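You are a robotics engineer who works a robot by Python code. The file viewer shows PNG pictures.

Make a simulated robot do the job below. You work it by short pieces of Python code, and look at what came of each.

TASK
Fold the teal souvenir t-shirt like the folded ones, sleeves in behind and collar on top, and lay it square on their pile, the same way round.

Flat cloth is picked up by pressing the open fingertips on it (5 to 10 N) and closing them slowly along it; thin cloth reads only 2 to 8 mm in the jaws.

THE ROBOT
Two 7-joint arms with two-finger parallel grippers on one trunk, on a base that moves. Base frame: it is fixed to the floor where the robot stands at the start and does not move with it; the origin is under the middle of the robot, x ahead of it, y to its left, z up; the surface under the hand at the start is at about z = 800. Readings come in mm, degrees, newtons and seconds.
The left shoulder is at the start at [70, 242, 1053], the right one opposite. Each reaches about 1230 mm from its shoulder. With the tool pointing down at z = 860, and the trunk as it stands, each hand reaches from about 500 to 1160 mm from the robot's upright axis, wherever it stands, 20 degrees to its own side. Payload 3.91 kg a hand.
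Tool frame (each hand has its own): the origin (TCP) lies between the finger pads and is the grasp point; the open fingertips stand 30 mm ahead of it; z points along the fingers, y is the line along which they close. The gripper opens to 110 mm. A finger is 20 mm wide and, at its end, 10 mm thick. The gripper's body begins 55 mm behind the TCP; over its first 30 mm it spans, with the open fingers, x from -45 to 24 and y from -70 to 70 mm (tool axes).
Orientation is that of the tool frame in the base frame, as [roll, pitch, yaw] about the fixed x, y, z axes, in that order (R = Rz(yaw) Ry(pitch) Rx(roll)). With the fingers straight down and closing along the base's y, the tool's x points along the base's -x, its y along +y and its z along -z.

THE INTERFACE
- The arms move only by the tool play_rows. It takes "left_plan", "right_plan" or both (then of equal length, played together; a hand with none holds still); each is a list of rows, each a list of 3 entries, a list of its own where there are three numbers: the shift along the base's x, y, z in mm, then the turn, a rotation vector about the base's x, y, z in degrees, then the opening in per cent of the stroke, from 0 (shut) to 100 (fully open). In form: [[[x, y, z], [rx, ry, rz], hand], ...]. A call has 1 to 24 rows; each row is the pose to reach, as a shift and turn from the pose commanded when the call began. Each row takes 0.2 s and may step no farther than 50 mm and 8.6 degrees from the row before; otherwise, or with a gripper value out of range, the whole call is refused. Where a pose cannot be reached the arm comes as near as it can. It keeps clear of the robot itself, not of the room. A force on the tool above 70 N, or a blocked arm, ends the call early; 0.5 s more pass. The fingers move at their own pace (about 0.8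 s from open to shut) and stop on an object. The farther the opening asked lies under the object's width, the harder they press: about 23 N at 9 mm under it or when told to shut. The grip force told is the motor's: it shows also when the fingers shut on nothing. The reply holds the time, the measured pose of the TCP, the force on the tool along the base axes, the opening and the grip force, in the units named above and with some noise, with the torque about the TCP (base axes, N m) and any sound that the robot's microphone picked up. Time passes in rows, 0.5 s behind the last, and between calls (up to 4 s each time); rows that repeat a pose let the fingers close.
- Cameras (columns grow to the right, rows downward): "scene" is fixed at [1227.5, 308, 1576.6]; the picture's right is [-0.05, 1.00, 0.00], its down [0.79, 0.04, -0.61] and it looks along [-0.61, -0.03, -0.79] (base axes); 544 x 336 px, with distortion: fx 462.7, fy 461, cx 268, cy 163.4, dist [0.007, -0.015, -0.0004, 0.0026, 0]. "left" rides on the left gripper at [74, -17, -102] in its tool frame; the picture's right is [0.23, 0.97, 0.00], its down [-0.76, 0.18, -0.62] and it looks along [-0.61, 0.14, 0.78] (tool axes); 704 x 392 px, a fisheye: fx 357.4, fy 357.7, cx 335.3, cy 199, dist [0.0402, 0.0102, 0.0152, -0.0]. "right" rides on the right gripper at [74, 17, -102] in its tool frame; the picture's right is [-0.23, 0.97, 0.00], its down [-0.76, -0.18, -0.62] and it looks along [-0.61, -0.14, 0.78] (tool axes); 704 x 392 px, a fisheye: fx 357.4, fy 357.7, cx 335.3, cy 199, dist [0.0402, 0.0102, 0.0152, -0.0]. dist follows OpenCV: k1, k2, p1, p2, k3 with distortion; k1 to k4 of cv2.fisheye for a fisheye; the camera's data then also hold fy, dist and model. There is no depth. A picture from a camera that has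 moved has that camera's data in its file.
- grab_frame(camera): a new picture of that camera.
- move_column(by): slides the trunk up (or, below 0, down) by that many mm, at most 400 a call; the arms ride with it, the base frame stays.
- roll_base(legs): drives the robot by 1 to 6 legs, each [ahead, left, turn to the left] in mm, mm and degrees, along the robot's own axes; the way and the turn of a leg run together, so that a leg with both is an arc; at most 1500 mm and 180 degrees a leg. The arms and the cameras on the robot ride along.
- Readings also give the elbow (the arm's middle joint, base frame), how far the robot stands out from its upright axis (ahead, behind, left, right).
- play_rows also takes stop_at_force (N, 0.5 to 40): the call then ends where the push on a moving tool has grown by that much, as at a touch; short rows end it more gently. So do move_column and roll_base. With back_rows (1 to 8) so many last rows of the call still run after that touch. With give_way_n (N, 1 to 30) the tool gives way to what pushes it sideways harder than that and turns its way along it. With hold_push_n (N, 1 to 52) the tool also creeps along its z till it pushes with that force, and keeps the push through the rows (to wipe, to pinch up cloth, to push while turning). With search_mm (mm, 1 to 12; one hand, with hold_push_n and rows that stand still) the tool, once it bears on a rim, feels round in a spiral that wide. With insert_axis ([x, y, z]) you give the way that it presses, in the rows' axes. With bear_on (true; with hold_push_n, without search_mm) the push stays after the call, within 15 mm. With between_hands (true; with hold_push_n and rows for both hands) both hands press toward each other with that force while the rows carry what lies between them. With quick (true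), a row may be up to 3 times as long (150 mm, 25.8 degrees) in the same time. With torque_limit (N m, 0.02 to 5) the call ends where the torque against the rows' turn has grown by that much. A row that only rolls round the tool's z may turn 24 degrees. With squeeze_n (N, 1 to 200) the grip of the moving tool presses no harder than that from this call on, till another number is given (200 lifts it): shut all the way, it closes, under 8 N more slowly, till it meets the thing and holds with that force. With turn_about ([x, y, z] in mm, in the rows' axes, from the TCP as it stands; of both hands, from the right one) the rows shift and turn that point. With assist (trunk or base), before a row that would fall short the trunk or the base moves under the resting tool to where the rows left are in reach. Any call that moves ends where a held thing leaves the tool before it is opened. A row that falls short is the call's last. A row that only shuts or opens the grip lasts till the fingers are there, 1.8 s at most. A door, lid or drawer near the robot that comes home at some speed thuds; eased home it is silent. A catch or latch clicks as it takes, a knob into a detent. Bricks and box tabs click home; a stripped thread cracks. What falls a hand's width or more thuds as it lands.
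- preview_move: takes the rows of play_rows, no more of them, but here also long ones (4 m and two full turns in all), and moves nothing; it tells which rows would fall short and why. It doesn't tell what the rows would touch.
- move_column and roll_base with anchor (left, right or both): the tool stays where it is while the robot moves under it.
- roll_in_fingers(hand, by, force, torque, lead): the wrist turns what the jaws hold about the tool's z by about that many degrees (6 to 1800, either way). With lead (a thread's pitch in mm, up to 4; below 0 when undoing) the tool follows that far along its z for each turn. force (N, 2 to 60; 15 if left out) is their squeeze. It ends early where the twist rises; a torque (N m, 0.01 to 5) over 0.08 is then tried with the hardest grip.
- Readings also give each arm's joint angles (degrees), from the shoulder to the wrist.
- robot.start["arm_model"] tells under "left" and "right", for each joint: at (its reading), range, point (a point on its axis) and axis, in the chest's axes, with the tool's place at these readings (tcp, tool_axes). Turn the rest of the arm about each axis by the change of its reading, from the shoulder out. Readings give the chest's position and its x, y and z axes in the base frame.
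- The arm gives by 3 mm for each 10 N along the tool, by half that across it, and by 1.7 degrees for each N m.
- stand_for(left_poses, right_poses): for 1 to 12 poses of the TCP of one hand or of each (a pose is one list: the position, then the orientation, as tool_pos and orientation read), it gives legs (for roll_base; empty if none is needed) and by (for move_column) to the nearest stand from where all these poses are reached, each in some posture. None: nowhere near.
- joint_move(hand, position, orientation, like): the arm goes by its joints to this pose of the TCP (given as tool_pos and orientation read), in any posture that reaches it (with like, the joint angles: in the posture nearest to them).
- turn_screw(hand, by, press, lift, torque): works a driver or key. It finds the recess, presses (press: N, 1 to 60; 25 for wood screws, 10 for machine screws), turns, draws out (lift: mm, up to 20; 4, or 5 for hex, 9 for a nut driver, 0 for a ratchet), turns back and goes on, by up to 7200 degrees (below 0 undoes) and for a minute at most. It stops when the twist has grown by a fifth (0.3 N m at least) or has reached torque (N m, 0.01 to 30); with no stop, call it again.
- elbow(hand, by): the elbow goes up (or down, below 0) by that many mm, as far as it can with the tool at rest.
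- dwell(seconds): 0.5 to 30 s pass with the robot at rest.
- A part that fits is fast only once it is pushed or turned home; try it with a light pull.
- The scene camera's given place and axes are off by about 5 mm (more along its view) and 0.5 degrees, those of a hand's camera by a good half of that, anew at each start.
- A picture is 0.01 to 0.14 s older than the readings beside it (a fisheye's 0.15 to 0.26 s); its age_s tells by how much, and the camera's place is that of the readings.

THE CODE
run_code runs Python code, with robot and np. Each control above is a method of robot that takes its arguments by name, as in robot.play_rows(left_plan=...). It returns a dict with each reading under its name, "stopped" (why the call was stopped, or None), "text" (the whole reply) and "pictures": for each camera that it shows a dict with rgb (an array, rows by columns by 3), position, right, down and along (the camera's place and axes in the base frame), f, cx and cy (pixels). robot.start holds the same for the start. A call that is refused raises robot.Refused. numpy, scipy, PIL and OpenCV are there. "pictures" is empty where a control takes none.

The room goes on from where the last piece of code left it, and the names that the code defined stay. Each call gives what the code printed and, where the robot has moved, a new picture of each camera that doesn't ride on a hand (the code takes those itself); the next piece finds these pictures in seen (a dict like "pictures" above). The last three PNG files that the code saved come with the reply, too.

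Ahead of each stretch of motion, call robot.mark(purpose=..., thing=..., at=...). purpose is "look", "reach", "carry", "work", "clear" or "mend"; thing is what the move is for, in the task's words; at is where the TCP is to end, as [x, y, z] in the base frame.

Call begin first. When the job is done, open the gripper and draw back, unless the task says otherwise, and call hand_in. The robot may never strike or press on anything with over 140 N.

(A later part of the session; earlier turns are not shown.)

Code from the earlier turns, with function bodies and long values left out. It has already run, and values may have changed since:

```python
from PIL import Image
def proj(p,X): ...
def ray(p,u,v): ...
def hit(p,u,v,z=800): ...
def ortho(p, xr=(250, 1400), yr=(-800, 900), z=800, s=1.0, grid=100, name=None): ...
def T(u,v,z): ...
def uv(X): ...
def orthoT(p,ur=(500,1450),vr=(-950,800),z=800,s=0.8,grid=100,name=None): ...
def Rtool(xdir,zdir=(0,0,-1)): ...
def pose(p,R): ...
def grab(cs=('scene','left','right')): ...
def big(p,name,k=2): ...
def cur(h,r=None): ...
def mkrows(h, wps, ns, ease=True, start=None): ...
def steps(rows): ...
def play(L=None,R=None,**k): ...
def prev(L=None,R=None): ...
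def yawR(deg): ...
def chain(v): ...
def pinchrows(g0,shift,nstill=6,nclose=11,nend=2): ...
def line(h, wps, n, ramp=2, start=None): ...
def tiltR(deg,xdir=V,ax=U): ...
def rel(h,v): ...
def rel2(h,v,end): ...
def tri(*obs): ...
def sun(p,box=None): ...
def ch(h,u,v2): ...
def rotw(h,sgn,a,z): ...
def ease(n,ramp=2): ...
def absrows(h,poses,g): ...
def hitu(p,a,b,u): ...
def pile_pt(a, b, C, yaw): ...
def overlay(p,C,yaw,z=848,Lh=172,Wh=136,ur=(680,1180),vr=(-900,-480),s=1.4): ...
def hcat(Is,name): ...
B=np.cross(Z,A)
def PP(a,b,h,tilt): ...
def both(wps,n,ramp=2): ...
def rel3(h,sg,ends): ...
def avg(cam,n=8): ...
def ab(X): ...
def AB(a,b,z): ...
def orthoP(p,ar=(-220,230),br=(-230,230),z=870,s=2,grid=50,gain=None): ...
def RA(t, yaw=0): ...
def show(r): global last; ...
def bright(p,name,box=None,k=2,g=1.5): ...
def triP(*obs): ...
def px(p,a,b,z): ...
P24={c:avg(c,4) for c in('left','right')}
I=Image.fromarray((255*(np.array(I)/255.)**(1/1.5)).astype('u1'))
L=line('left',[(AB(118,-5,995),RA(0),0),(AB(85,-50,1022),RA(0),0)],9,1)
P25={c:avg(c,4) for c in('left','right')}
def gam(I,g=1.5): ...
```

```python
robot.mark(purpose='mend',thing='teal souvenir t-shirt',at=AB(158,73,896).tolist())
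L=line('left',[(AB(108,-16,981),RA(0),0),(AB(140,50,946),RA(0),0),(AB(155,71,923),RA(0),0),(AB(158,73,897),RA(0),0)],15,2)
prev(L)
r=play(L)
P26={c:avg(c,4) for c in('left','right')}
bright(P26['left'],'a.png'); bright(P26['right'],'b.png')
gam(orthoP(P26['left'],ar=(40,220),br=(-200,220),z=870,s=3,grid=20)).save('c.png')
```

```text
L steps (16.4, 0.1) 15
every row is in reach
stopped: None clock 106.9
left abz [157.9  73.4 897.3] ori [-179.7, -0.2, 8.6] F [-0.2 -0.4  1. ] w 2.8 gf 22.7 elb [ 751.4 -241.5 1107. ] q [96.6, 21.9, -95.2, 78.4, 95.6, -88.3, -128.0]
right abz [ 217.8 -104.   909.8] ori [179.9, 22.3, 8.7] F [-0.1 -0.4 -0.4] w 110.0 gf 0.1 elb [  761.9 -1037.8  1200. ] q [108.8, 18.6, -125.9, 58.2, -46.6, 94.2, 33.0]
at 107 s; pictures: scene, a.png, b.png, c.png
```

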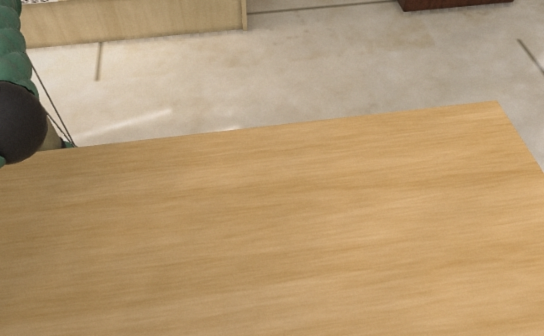

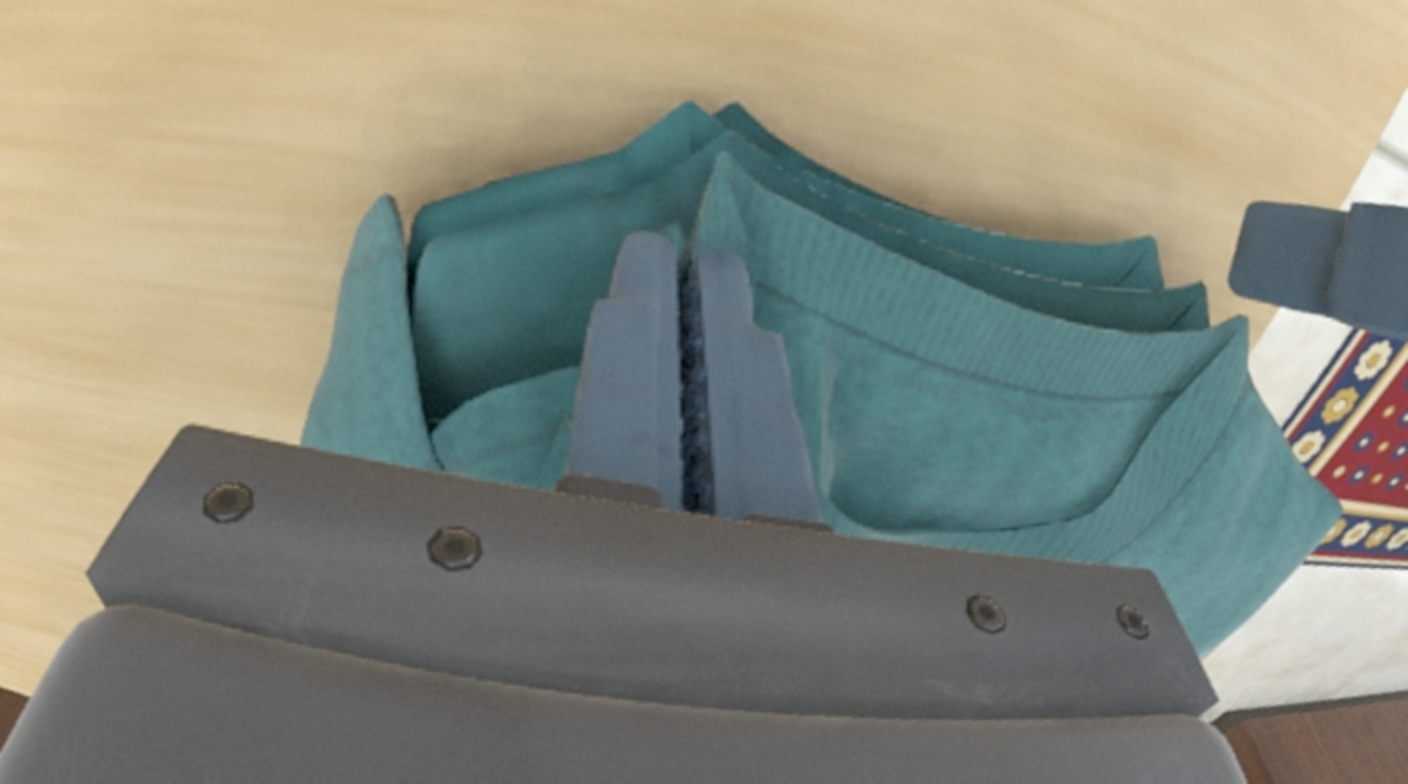

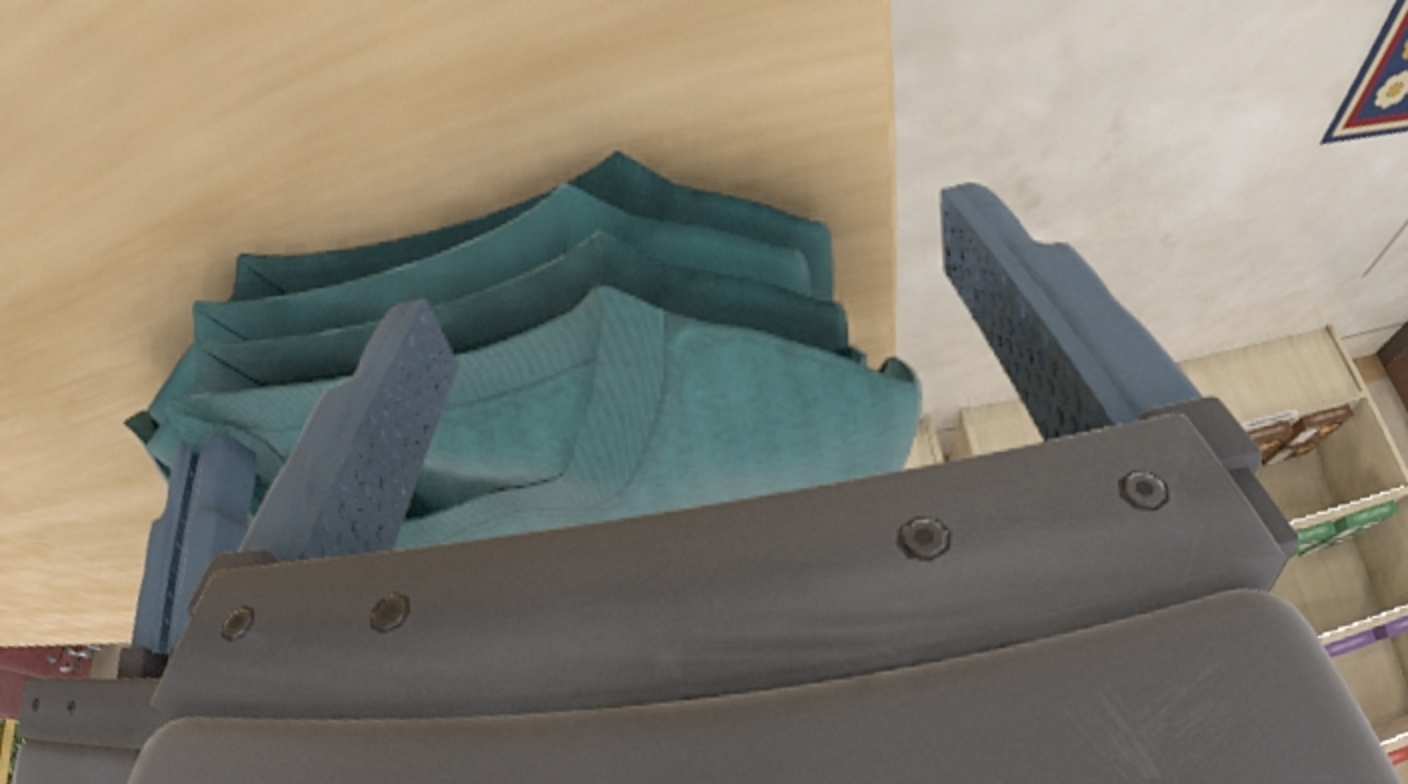

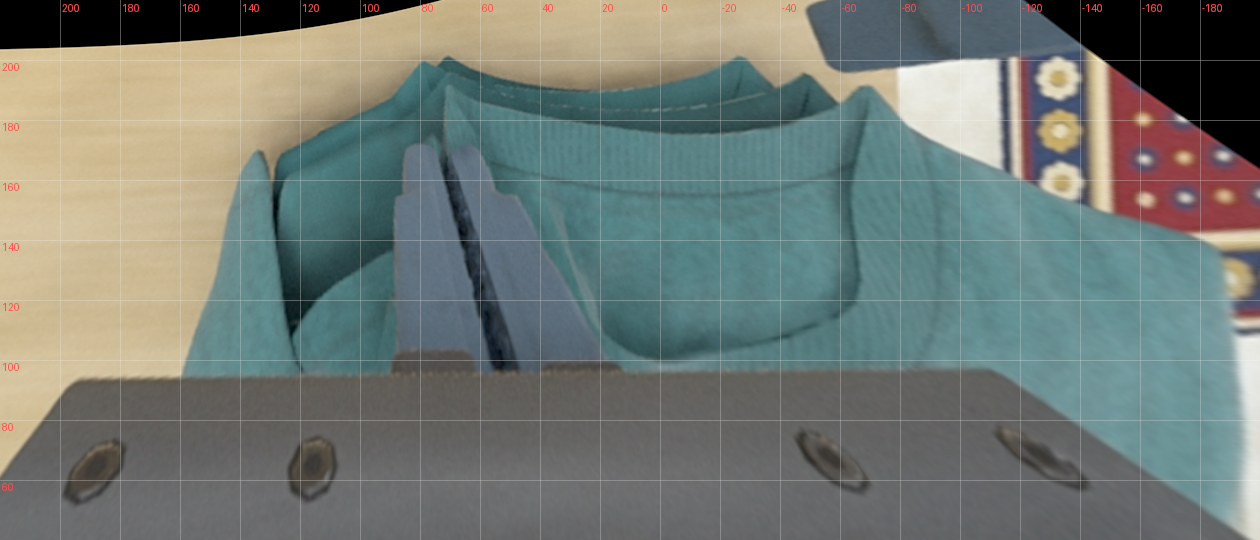

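```python
robot.mark(purpose='mend',thing='teal souvenir t-shirt',at=AB(165,30,1170).tolist())
L=mkrows('left',[(AB(158,94,895),RA(0),46),(AB(160,94,925),RA(0),52),(AB(168,35,1165),RA(0),100)],[6,2,8])
prev(L)
r=play(L)
P27={c:avg(c,6) for c in('left','right')}
bright(P27['left'],'a.png'); bright(P27['right'],'b.png')
gam(orthoP(P27['left'],ar=(-210,220),br=(-220,220),z=872,s=2.2,grid=50)).save('c.png')
```

```text
L steps (42.4, 0.1) 16
every row is in reach
stopped: None clock 111.2
left abz [ 167.2   34.9 1164.9] ori [179.9, 0.4, 9.0] F [ 0.3 -0.1 -0.2] w 109.7 gf 0.0 elb [ 740.9 -314.9 1239. ] q [110.3, 13.9, -89.1, 63.8, 105.3, -103.4, -131.9]
right abz [ 217.8 -104.7  909.7] ori [-180.0, 22.3, 8.7] F [-0.1 -0.5 -0.3] w 110.0 gf 0.2 elb [  761.9 -1037.8  1200. ] q [108.8, 18.6, -125.9, 58.2, -46.6, 94.2, 33.0]
at 111 s; pictures: scene, a.png, b.png, c.png
```

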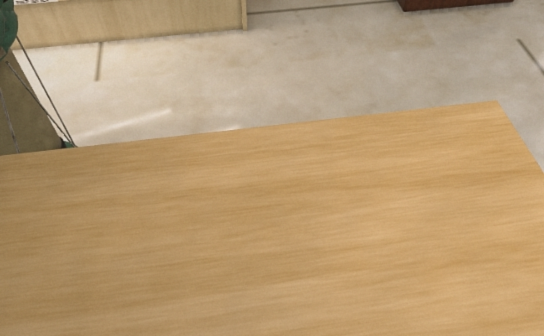

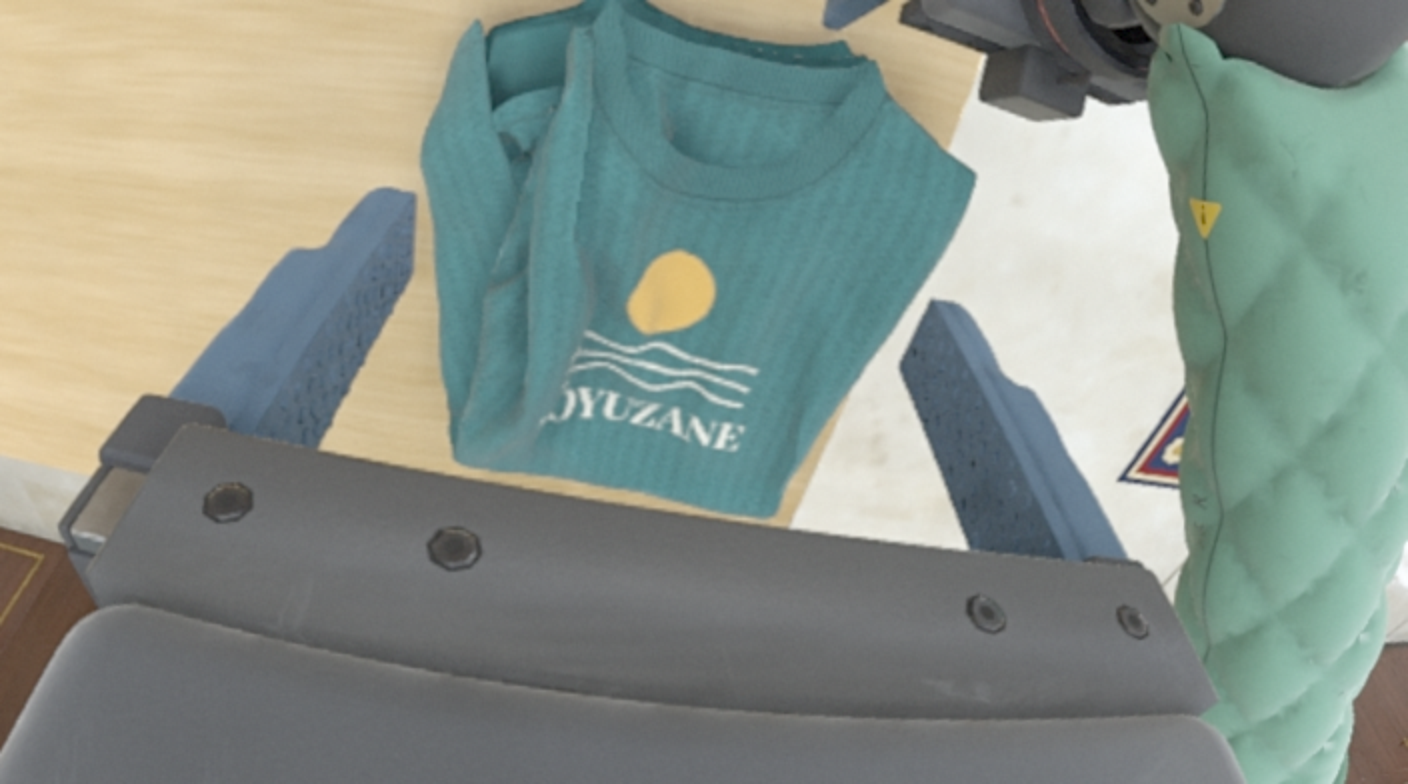

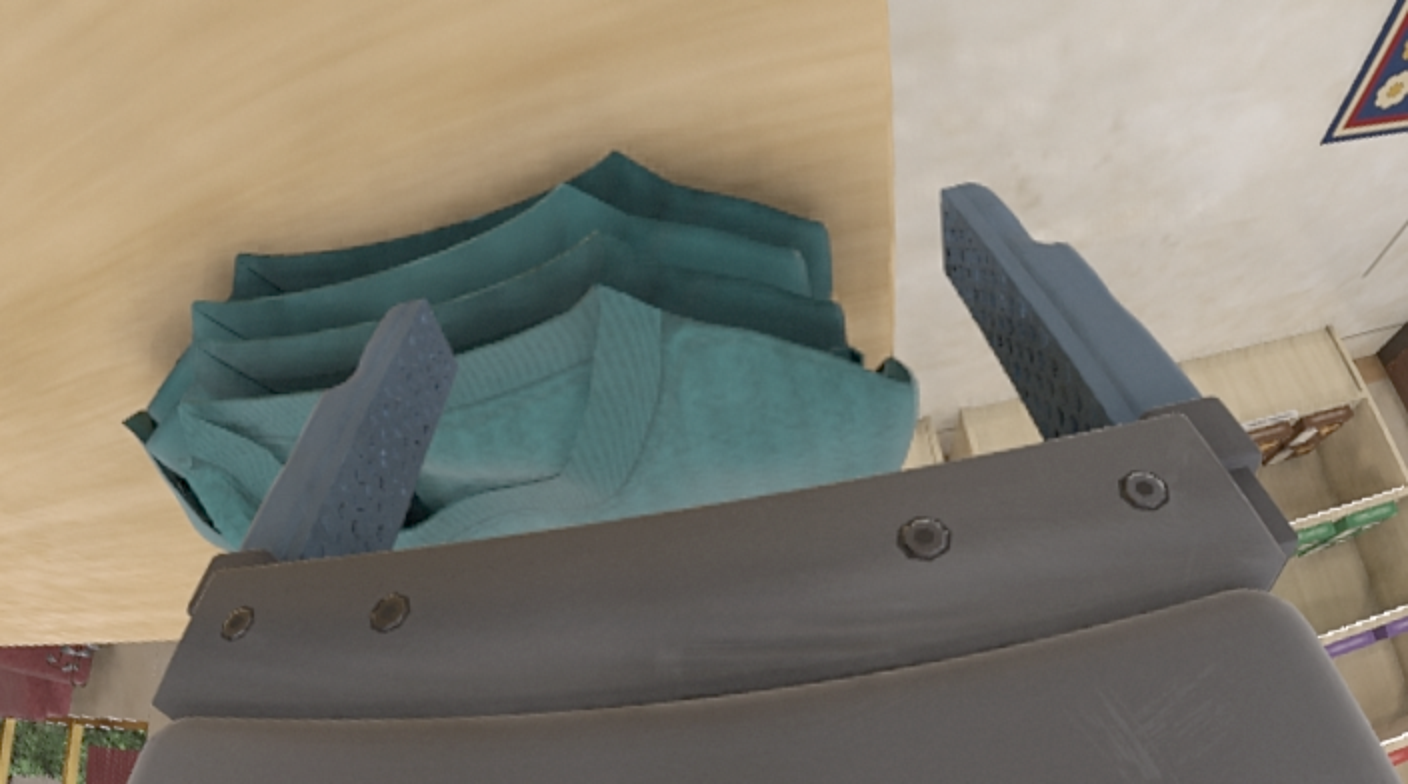

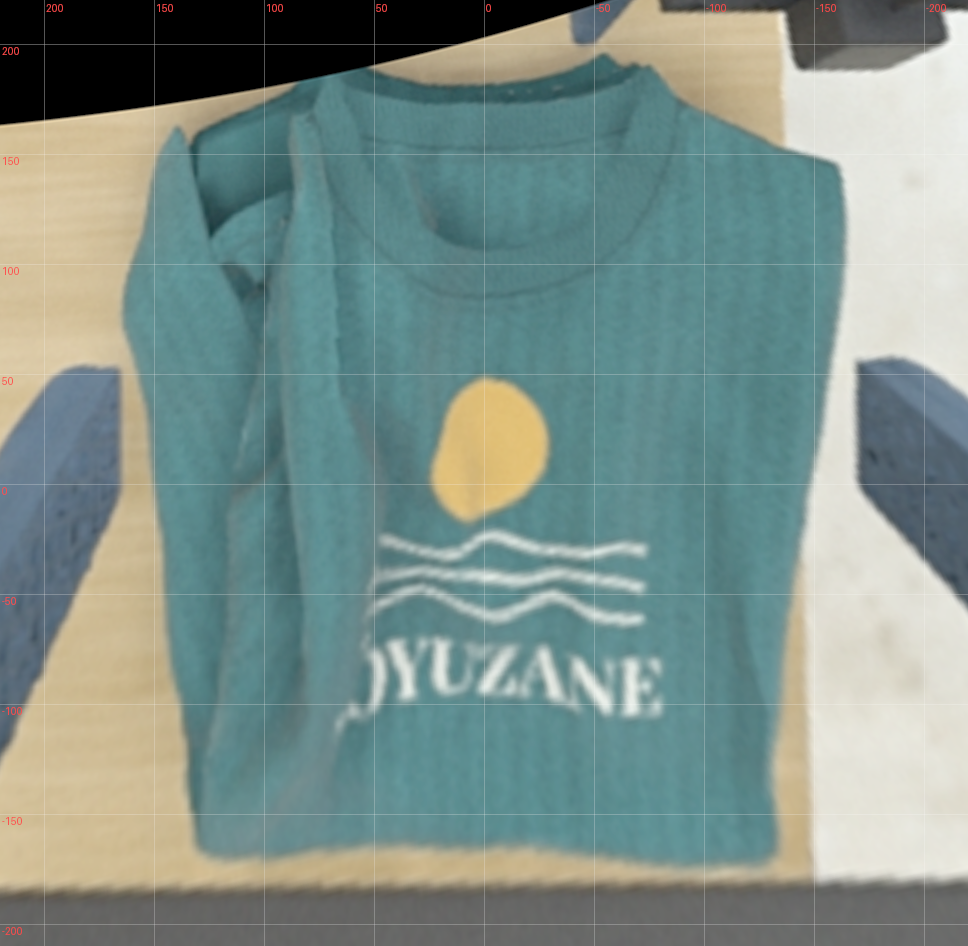

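```python
robot.mark(purpose='mend',thing='teal souvenir t-shirt',at=AB(170,100,985).tolist())
L=line('left',[(AB(170,100,985),RA(20),100)],8,1)
prev(L)
r=play(L)
P28={c:avg(c,8) for c in('left',)}
bright(P28['left'],'a.png',box=(150,40,560,290),k=3.6)
bright(P27['left'],'b.png',box=(190,0,500,270),k=4)
```

```text
L steps (27.3, 2.8) 8
every row is in reach
stopped: None clock 114.0
left abz [171.  100.4 985.3] ori [-179.8, 19.9, 8.7] F [ 0.6 -0.3 -0.2] w 109.7 gf 0.0 elb [ 762.7 -287.6 1133. ] q [98.8, 16.8, -91.9, 61.6, 110.1, -109.0, -136.5]
right abz [ 217.8 -104.1  909.6] ori [179.9, 22.3, 8.7] F [-0.1 -0.4 -0.4] w 110.0 gf 0.1 elb [  761.9 -1037.8  1201. ] q [108.8, 18.6, -125.9, 58.3, -46.6, 94.1, 33.0]
at 114 s; pictures: scene, a.png, b.png
```

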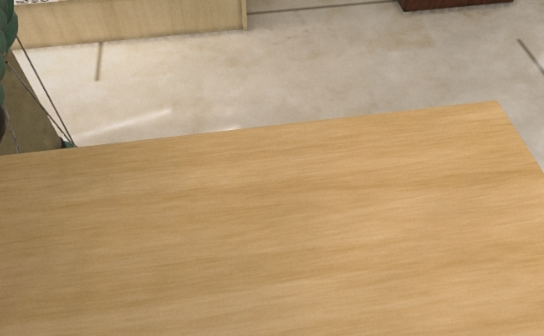

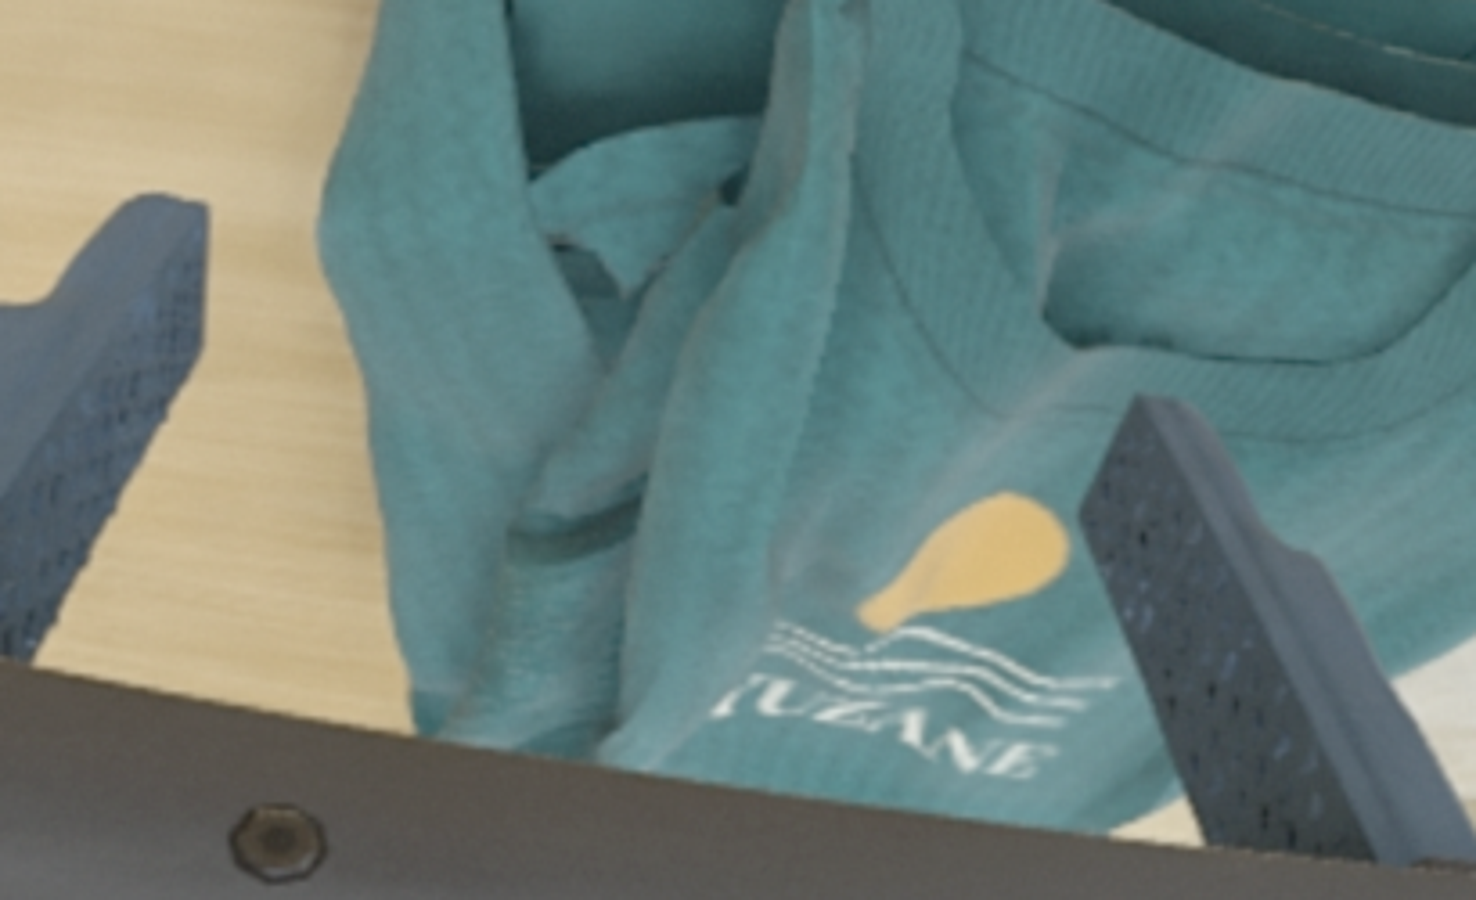

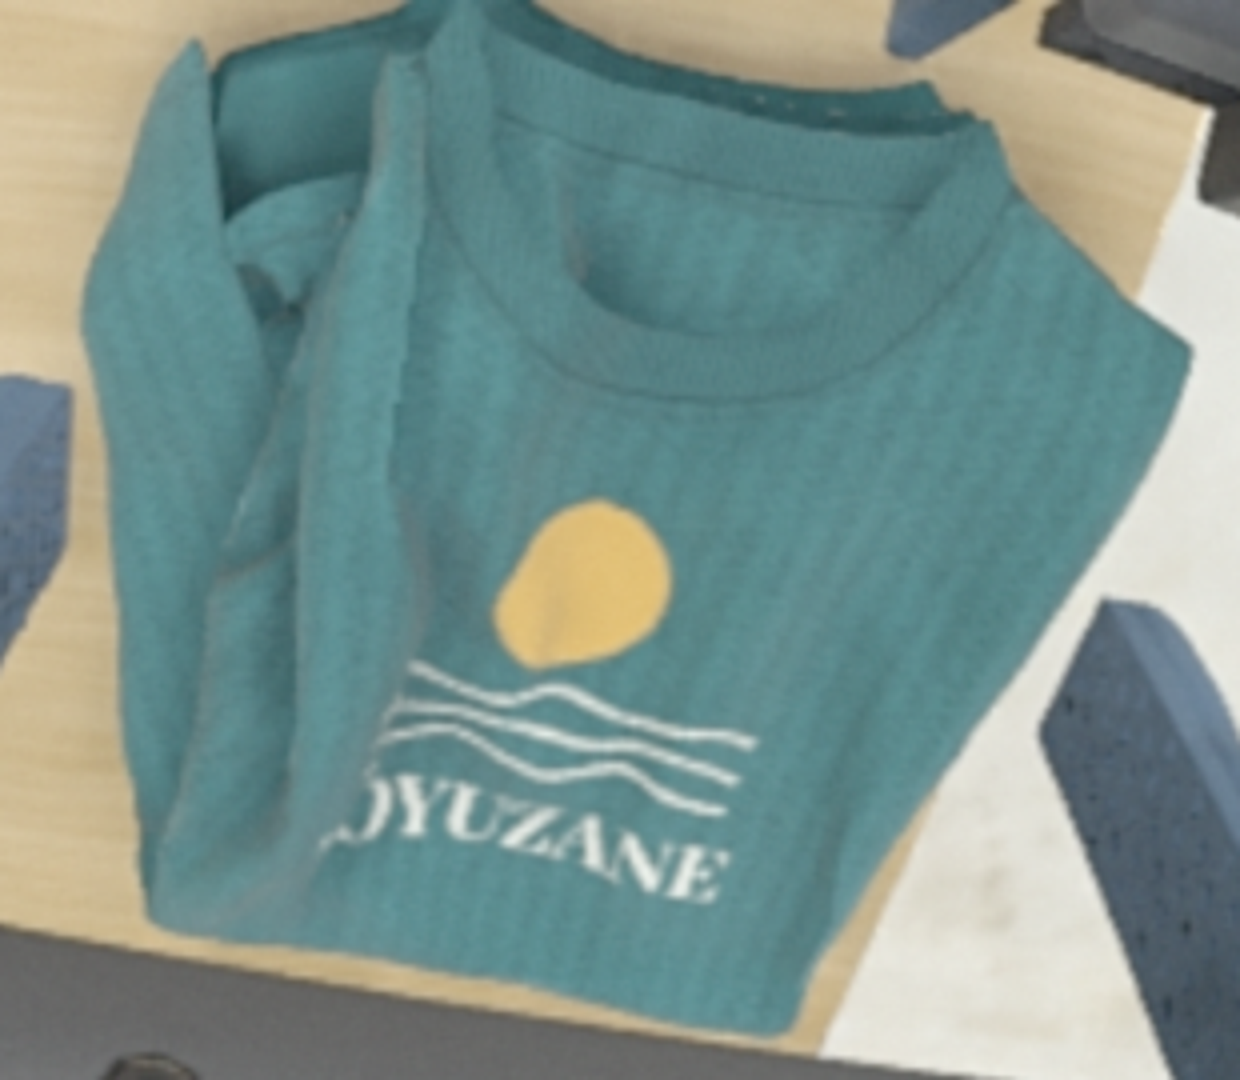

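```python
import shutil,importlib.util,os,sys,scipy
print({k:shutil.which(k) for k in('gcc','cc','g++','clang','tcc')})
print({k:bool(importlib.util.find_spec(k)) for k in('numba','cffi','Cython','matplotlib')})
print(os.cpu_count(),sys.version,np.__version__,scipy.__version__)
```

```text
{'gcc': None, 'cc': None, 'g++': None, 'clang': None, 'tcc': None}
{'numba': False, 'cffi': False, 'Cython': False, 'matplotlib': False}
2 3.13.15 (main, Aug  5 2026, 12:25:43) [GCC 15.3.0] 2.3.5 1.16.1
at 114 s; pictures: none, as the robot has not moved
```

```python
robot.mark(purpose='mend',thing='teal souvenir t-shirt',at=AB(153,-93,892).tolist())
L=line('left',[(AB(162,-20,965),RA(8),65),(AB(154,-88,925),RA(0),48),(AB(153,-93,903),RA(0),48)],13,2)
R=line('right',[(AB(195,-250,965),RA(12),80),(AB(140,-340,1010),RA(0),52)],13,1)
prev(L,R)
r=play(L,R)
P29={c:avg(c,4) for c in('left',)}
bright(P29['left'],'a.png')
gam(orthoP(P29['left'],ar=(60,230),br=(-220,20),z=862,s=3.5,grid=20)).save('b.png')
```

```text
L steps (23.0, 2.1) 13
R steps (23.7, 2.4) 13
every row is in reach
stopped: None clock 117.1
left abz [153.6 -93.4 902.3] ori [179.6, 0.1, 8.4] F [ 0.1 -0.3 -0.4] w 52.7 gf 0.1 elb [ 780.5 -372.7 1112. ] q [96.5, 7.5, -94.9, 69.5, 97.3, -87.7, -122.7]
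right abz [ 139.8 -339.8 1010.1] ori [179.8, -0.2, 8.9] F [ 0.3 -0.1 -0.1] w 57.4 gf 0.0 elb [  599.6 -1275.8  1256. ] q [124.4, 47.5, -125.2, 87.4, -67.8, 82.8, 35.5]
at 117 s; pictures: scene, a.png, b.png
```

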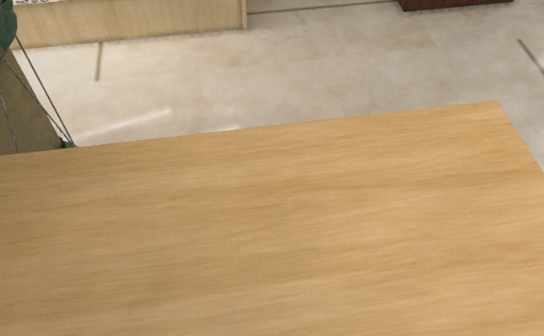

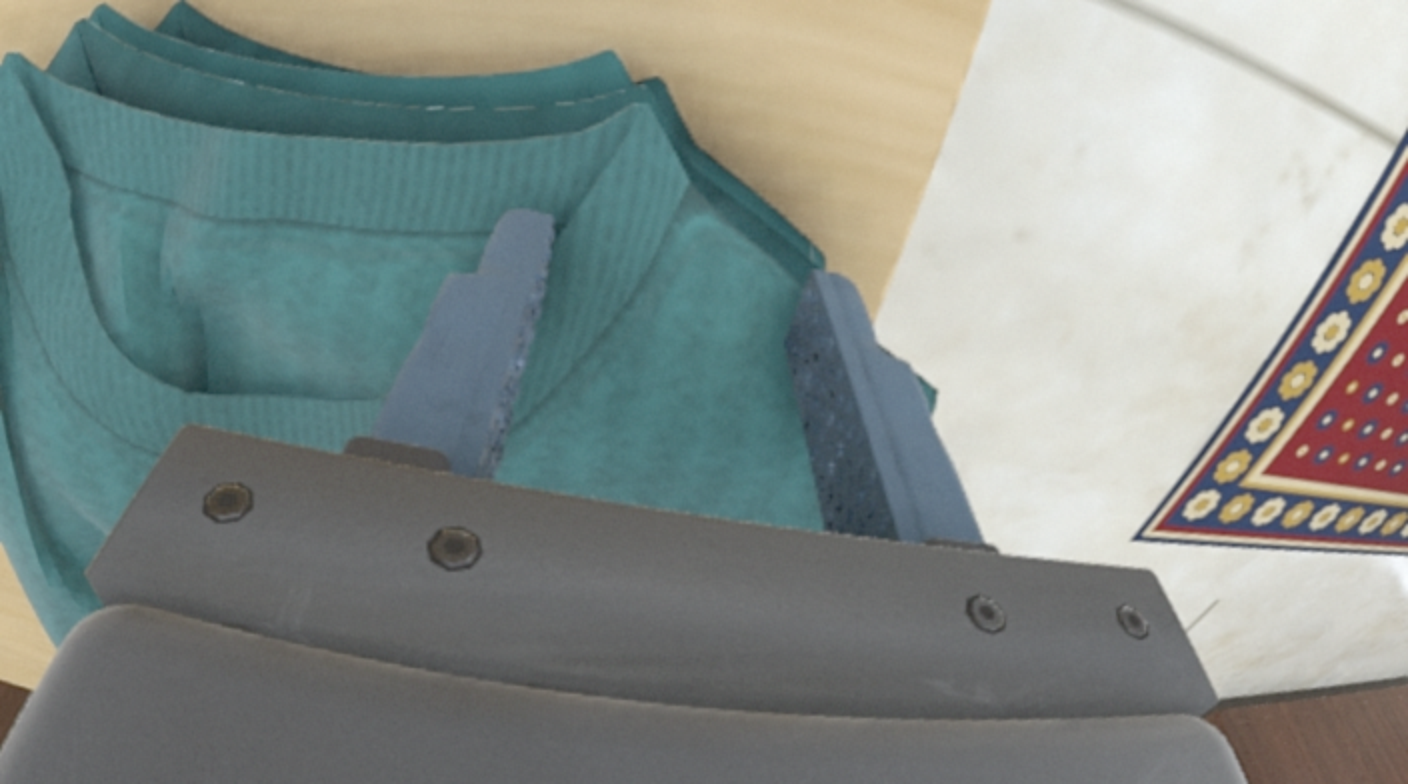

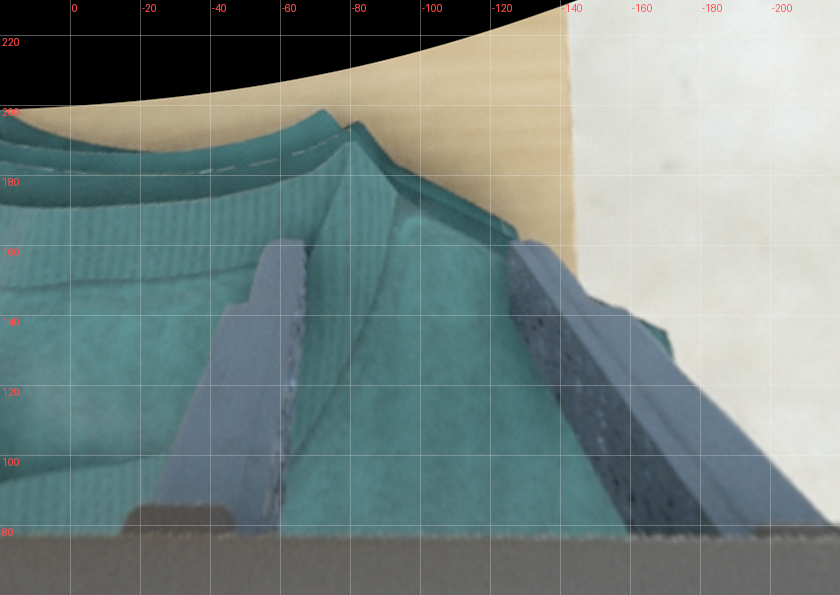

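```python
rows=pinchrows(48,21*B,nstill=5,nclose=10,nend=3)
r=play(rows,hold_push_n=5)
if 2<r['left_gripper_width']<8:
    robot.mark(purpose='mend',thing='teal souvenir t-shirt',at=AB(-30,20,1130).tolist())
    L=line('left',[(AB(142,-62,935),RA(0),0),(AB(80,-22,1045),RA(0,15),0),(AB(-30,22,1128),RA(0,35),0)],15,2)
    R=line('right',[(AB(130,-255,1010),RA(0),52)],15,2)
    prev(L,R)
    r=play(L,R)
P30={c:avg(c,4) for c in('left','right')}
bright(P30['left'],'a.png'); bright(P30['right'],'b.png')
gam(orthoP(P30['right'],ar=(-120,200),br=(-240,160),z=866,s=3,grid=20)).save('c.png')
```

```text
stopped: None clock 120.9
left abz [153.1 -73.7 890.9] ori [179.8, -0.1, 8.4] F [-0.4 -2.9  5.1] w 5.6 gf 2.6 elb [ 778.8 -355.  1104. ] q [95.6, 9.5, -94.9, 71.2, 96.1, -87.3, -123.0]
right abz [ 140.1 -340.8 1010. ] ori [179.8, -0.1, 8.9] F [ 0.2 -0.1  0. ] w 57.4 gf 0.1 elb [  599.6 -1275.8  1255. ] q [124.3, 47.4, -125.2, 87.2, -67.8, 82.9, 35.4]
L steps (25.8, 3.5) 15
R steps (6.6, 0.0) 15
every row is in reach
stopped: None clock 124.6
left abz [ -30.4   23.1 1126.6] ori [179.8, -0.1, 43.8] F [ 0.5 -0.4 -0.9] w 5.3 gf 2.8 elb [ 702.5 -205.4 1242. ] q [112.0, 26.1, -88.2, 98.8, 110.8, -97.6, -74.6]
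right abz [ 130.2 -254.8 1009.8] ori [-179.7, -0.1, 8.9] F [ 0.3 -0.3 -0.1] w 57.4 gf 0.1 elb [  625.8 -1241.2  1268. ] q [123.7, 42.7, -123.6, 89.7, -65.9, 81.0, 41.9]
at 125 s; pictures: scene, a.png, b.png, c.png
```

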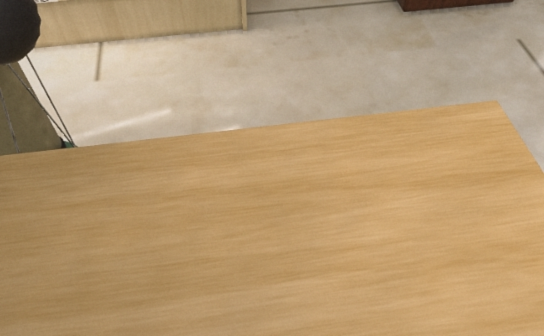

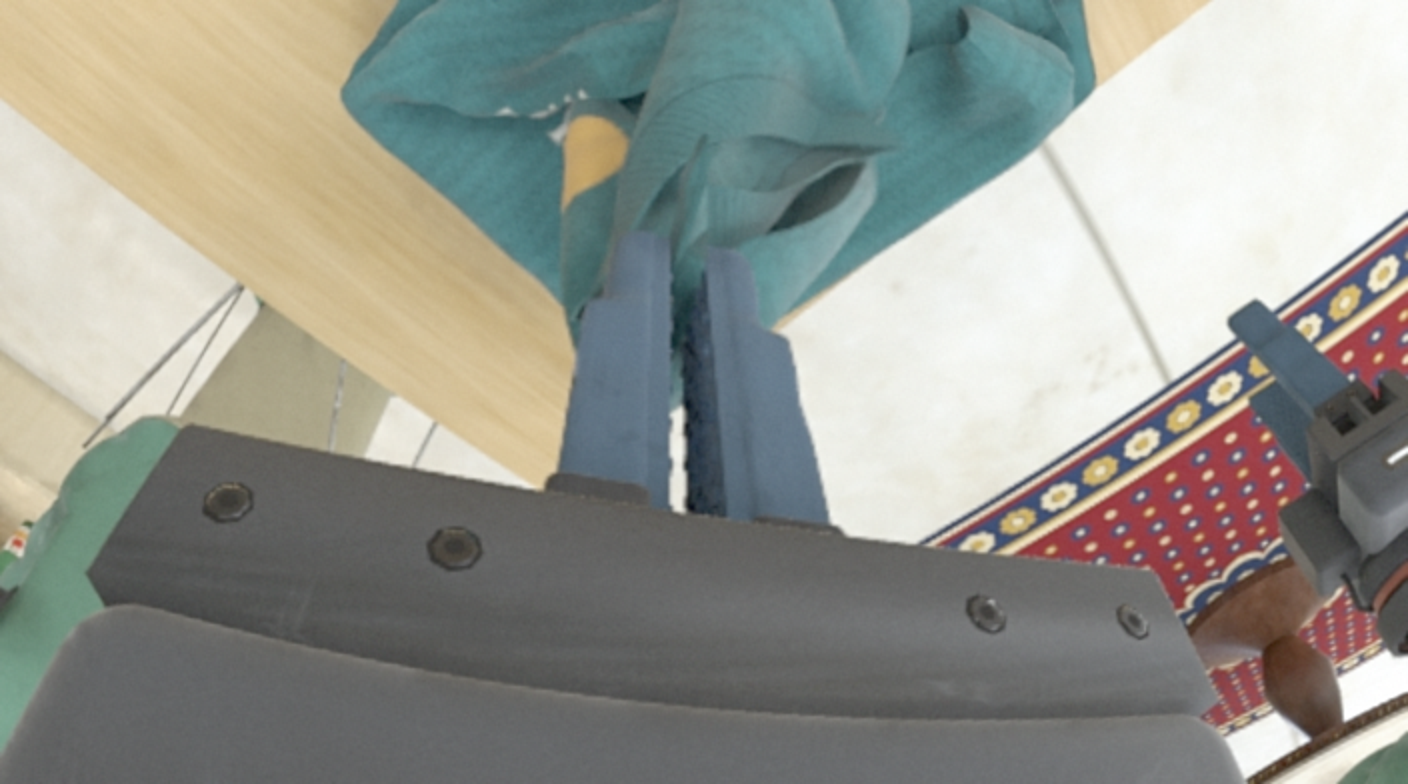

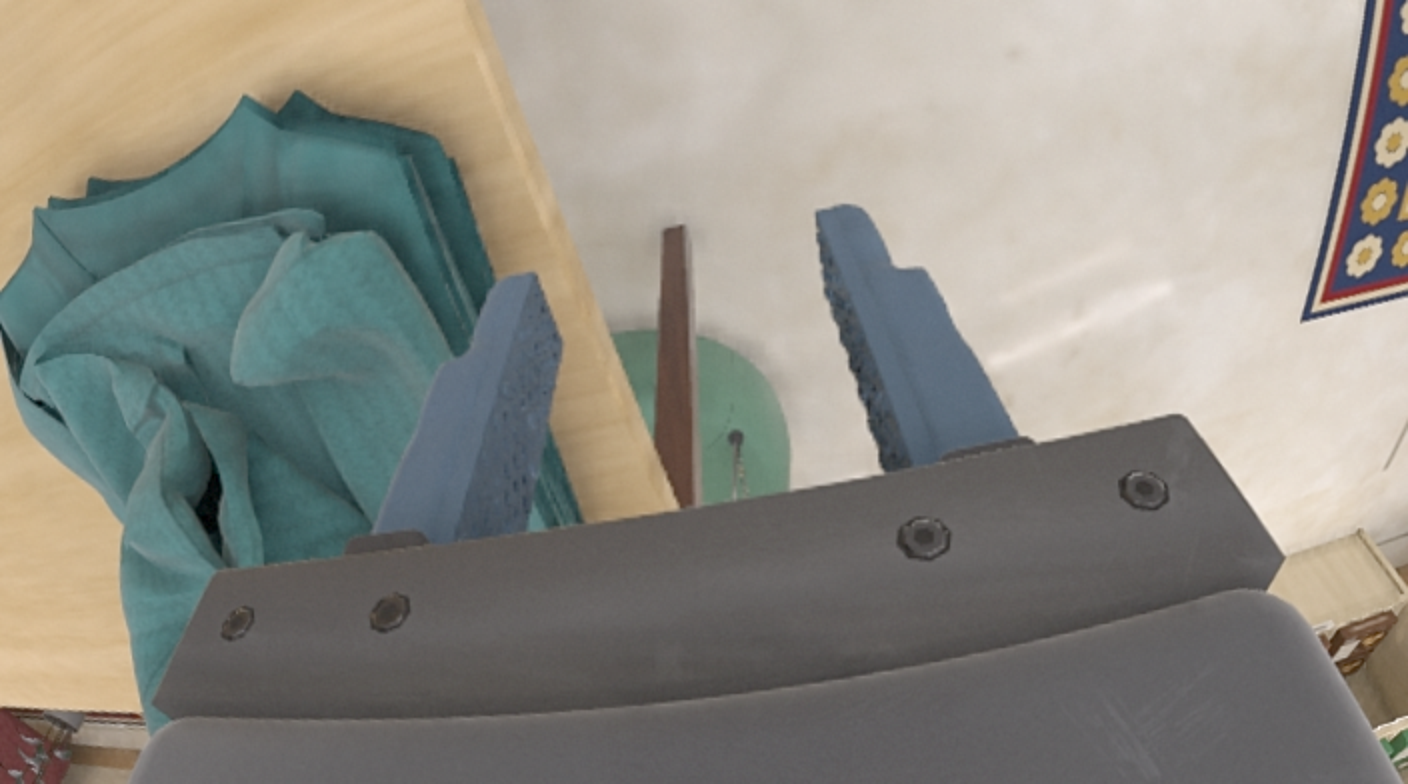

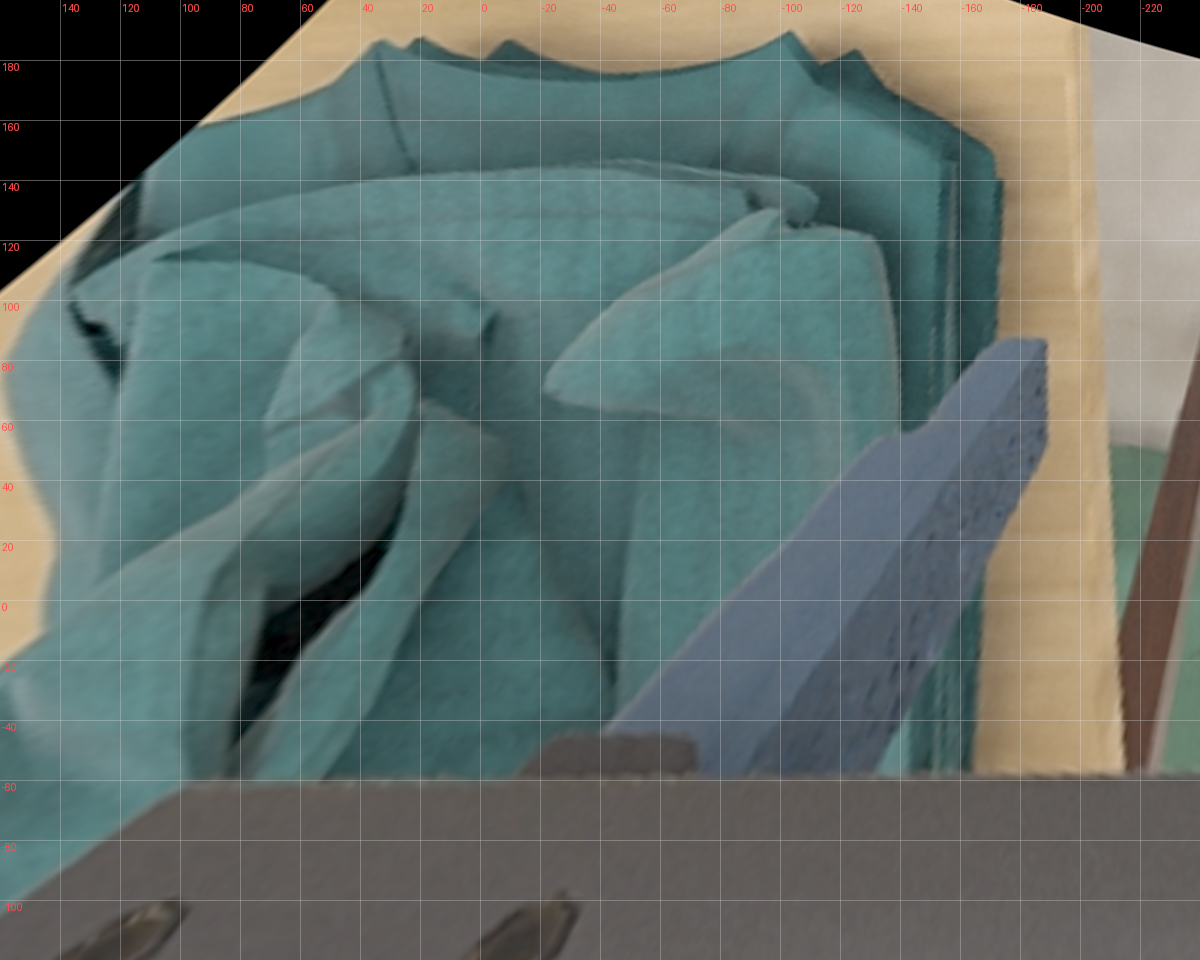

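```python
robot.mark(purpose='mend',thing='teal souvenir t-shirt',at=AB(110,-102,895).tolist())
R=line('right',[(AB(114,-125,950),RA(0),52),(AB(110,-102,912),RA(0),52)],8,1)
prev(None,R)
r=play(None,R)
pa=avg('right',3)
rows=pinchrows(52,8*B,nstill=7,nclose=10,nend=3)
r=play(None,rows,hold_push_n=6)
pb=avg('right',3)
bright(pa,'a.png'); bright(pb,'b.png')
```

```text
R steps (30.1, 0.1) 8
every row is in reach
stopped: None clock 127.2
left abz [ -29.9   22.9 1125.8] ori [179.9, 0.0, 43.8] F [-0.  -0.3 -0.8] w 5.3 gf 2.9 elb [ 703.5 -205.6 1243. ] q [111.9, 26.0, -88.3, 98.8, 110.7, -97.6, -74.5]
right abz [ 109.9 -101.6  912.1] ori [179.8, 0.0, 8.3] F [ 0.3 -0.3  0. ] w 57.4 gf 0.1 elb [  696.1 -1154.2  1254. ] q [117.2, 31.8, -123.6, 93.0, -67.5, 71.7, 55.2]
stopped: None clock 138.0
left abz [ -30.3   23.1 1126.2] ori [179.9, 0.0, 43.8] F [ 0.6 -0.6 -0.8] w 5.3 gf 3.0 elb [ 703.5 -205.6 1242. ] q [111.9, 26.0, -88.3, 98.8, 110.7, -97.6, -74.6]
right abz [109.9 -94.1 894.5] ori [179.9, 0.1, 8.3] F [-0.9 -0.8  5.9] w 7.1 gf 18.8 elb [  703.3 -1148.5  1244. ] q [115.8, 31.2, -123.6, 92.7, -68.3, 70.7, 55.8]
at 138 s; pictures: scene, a.png, b.png
```

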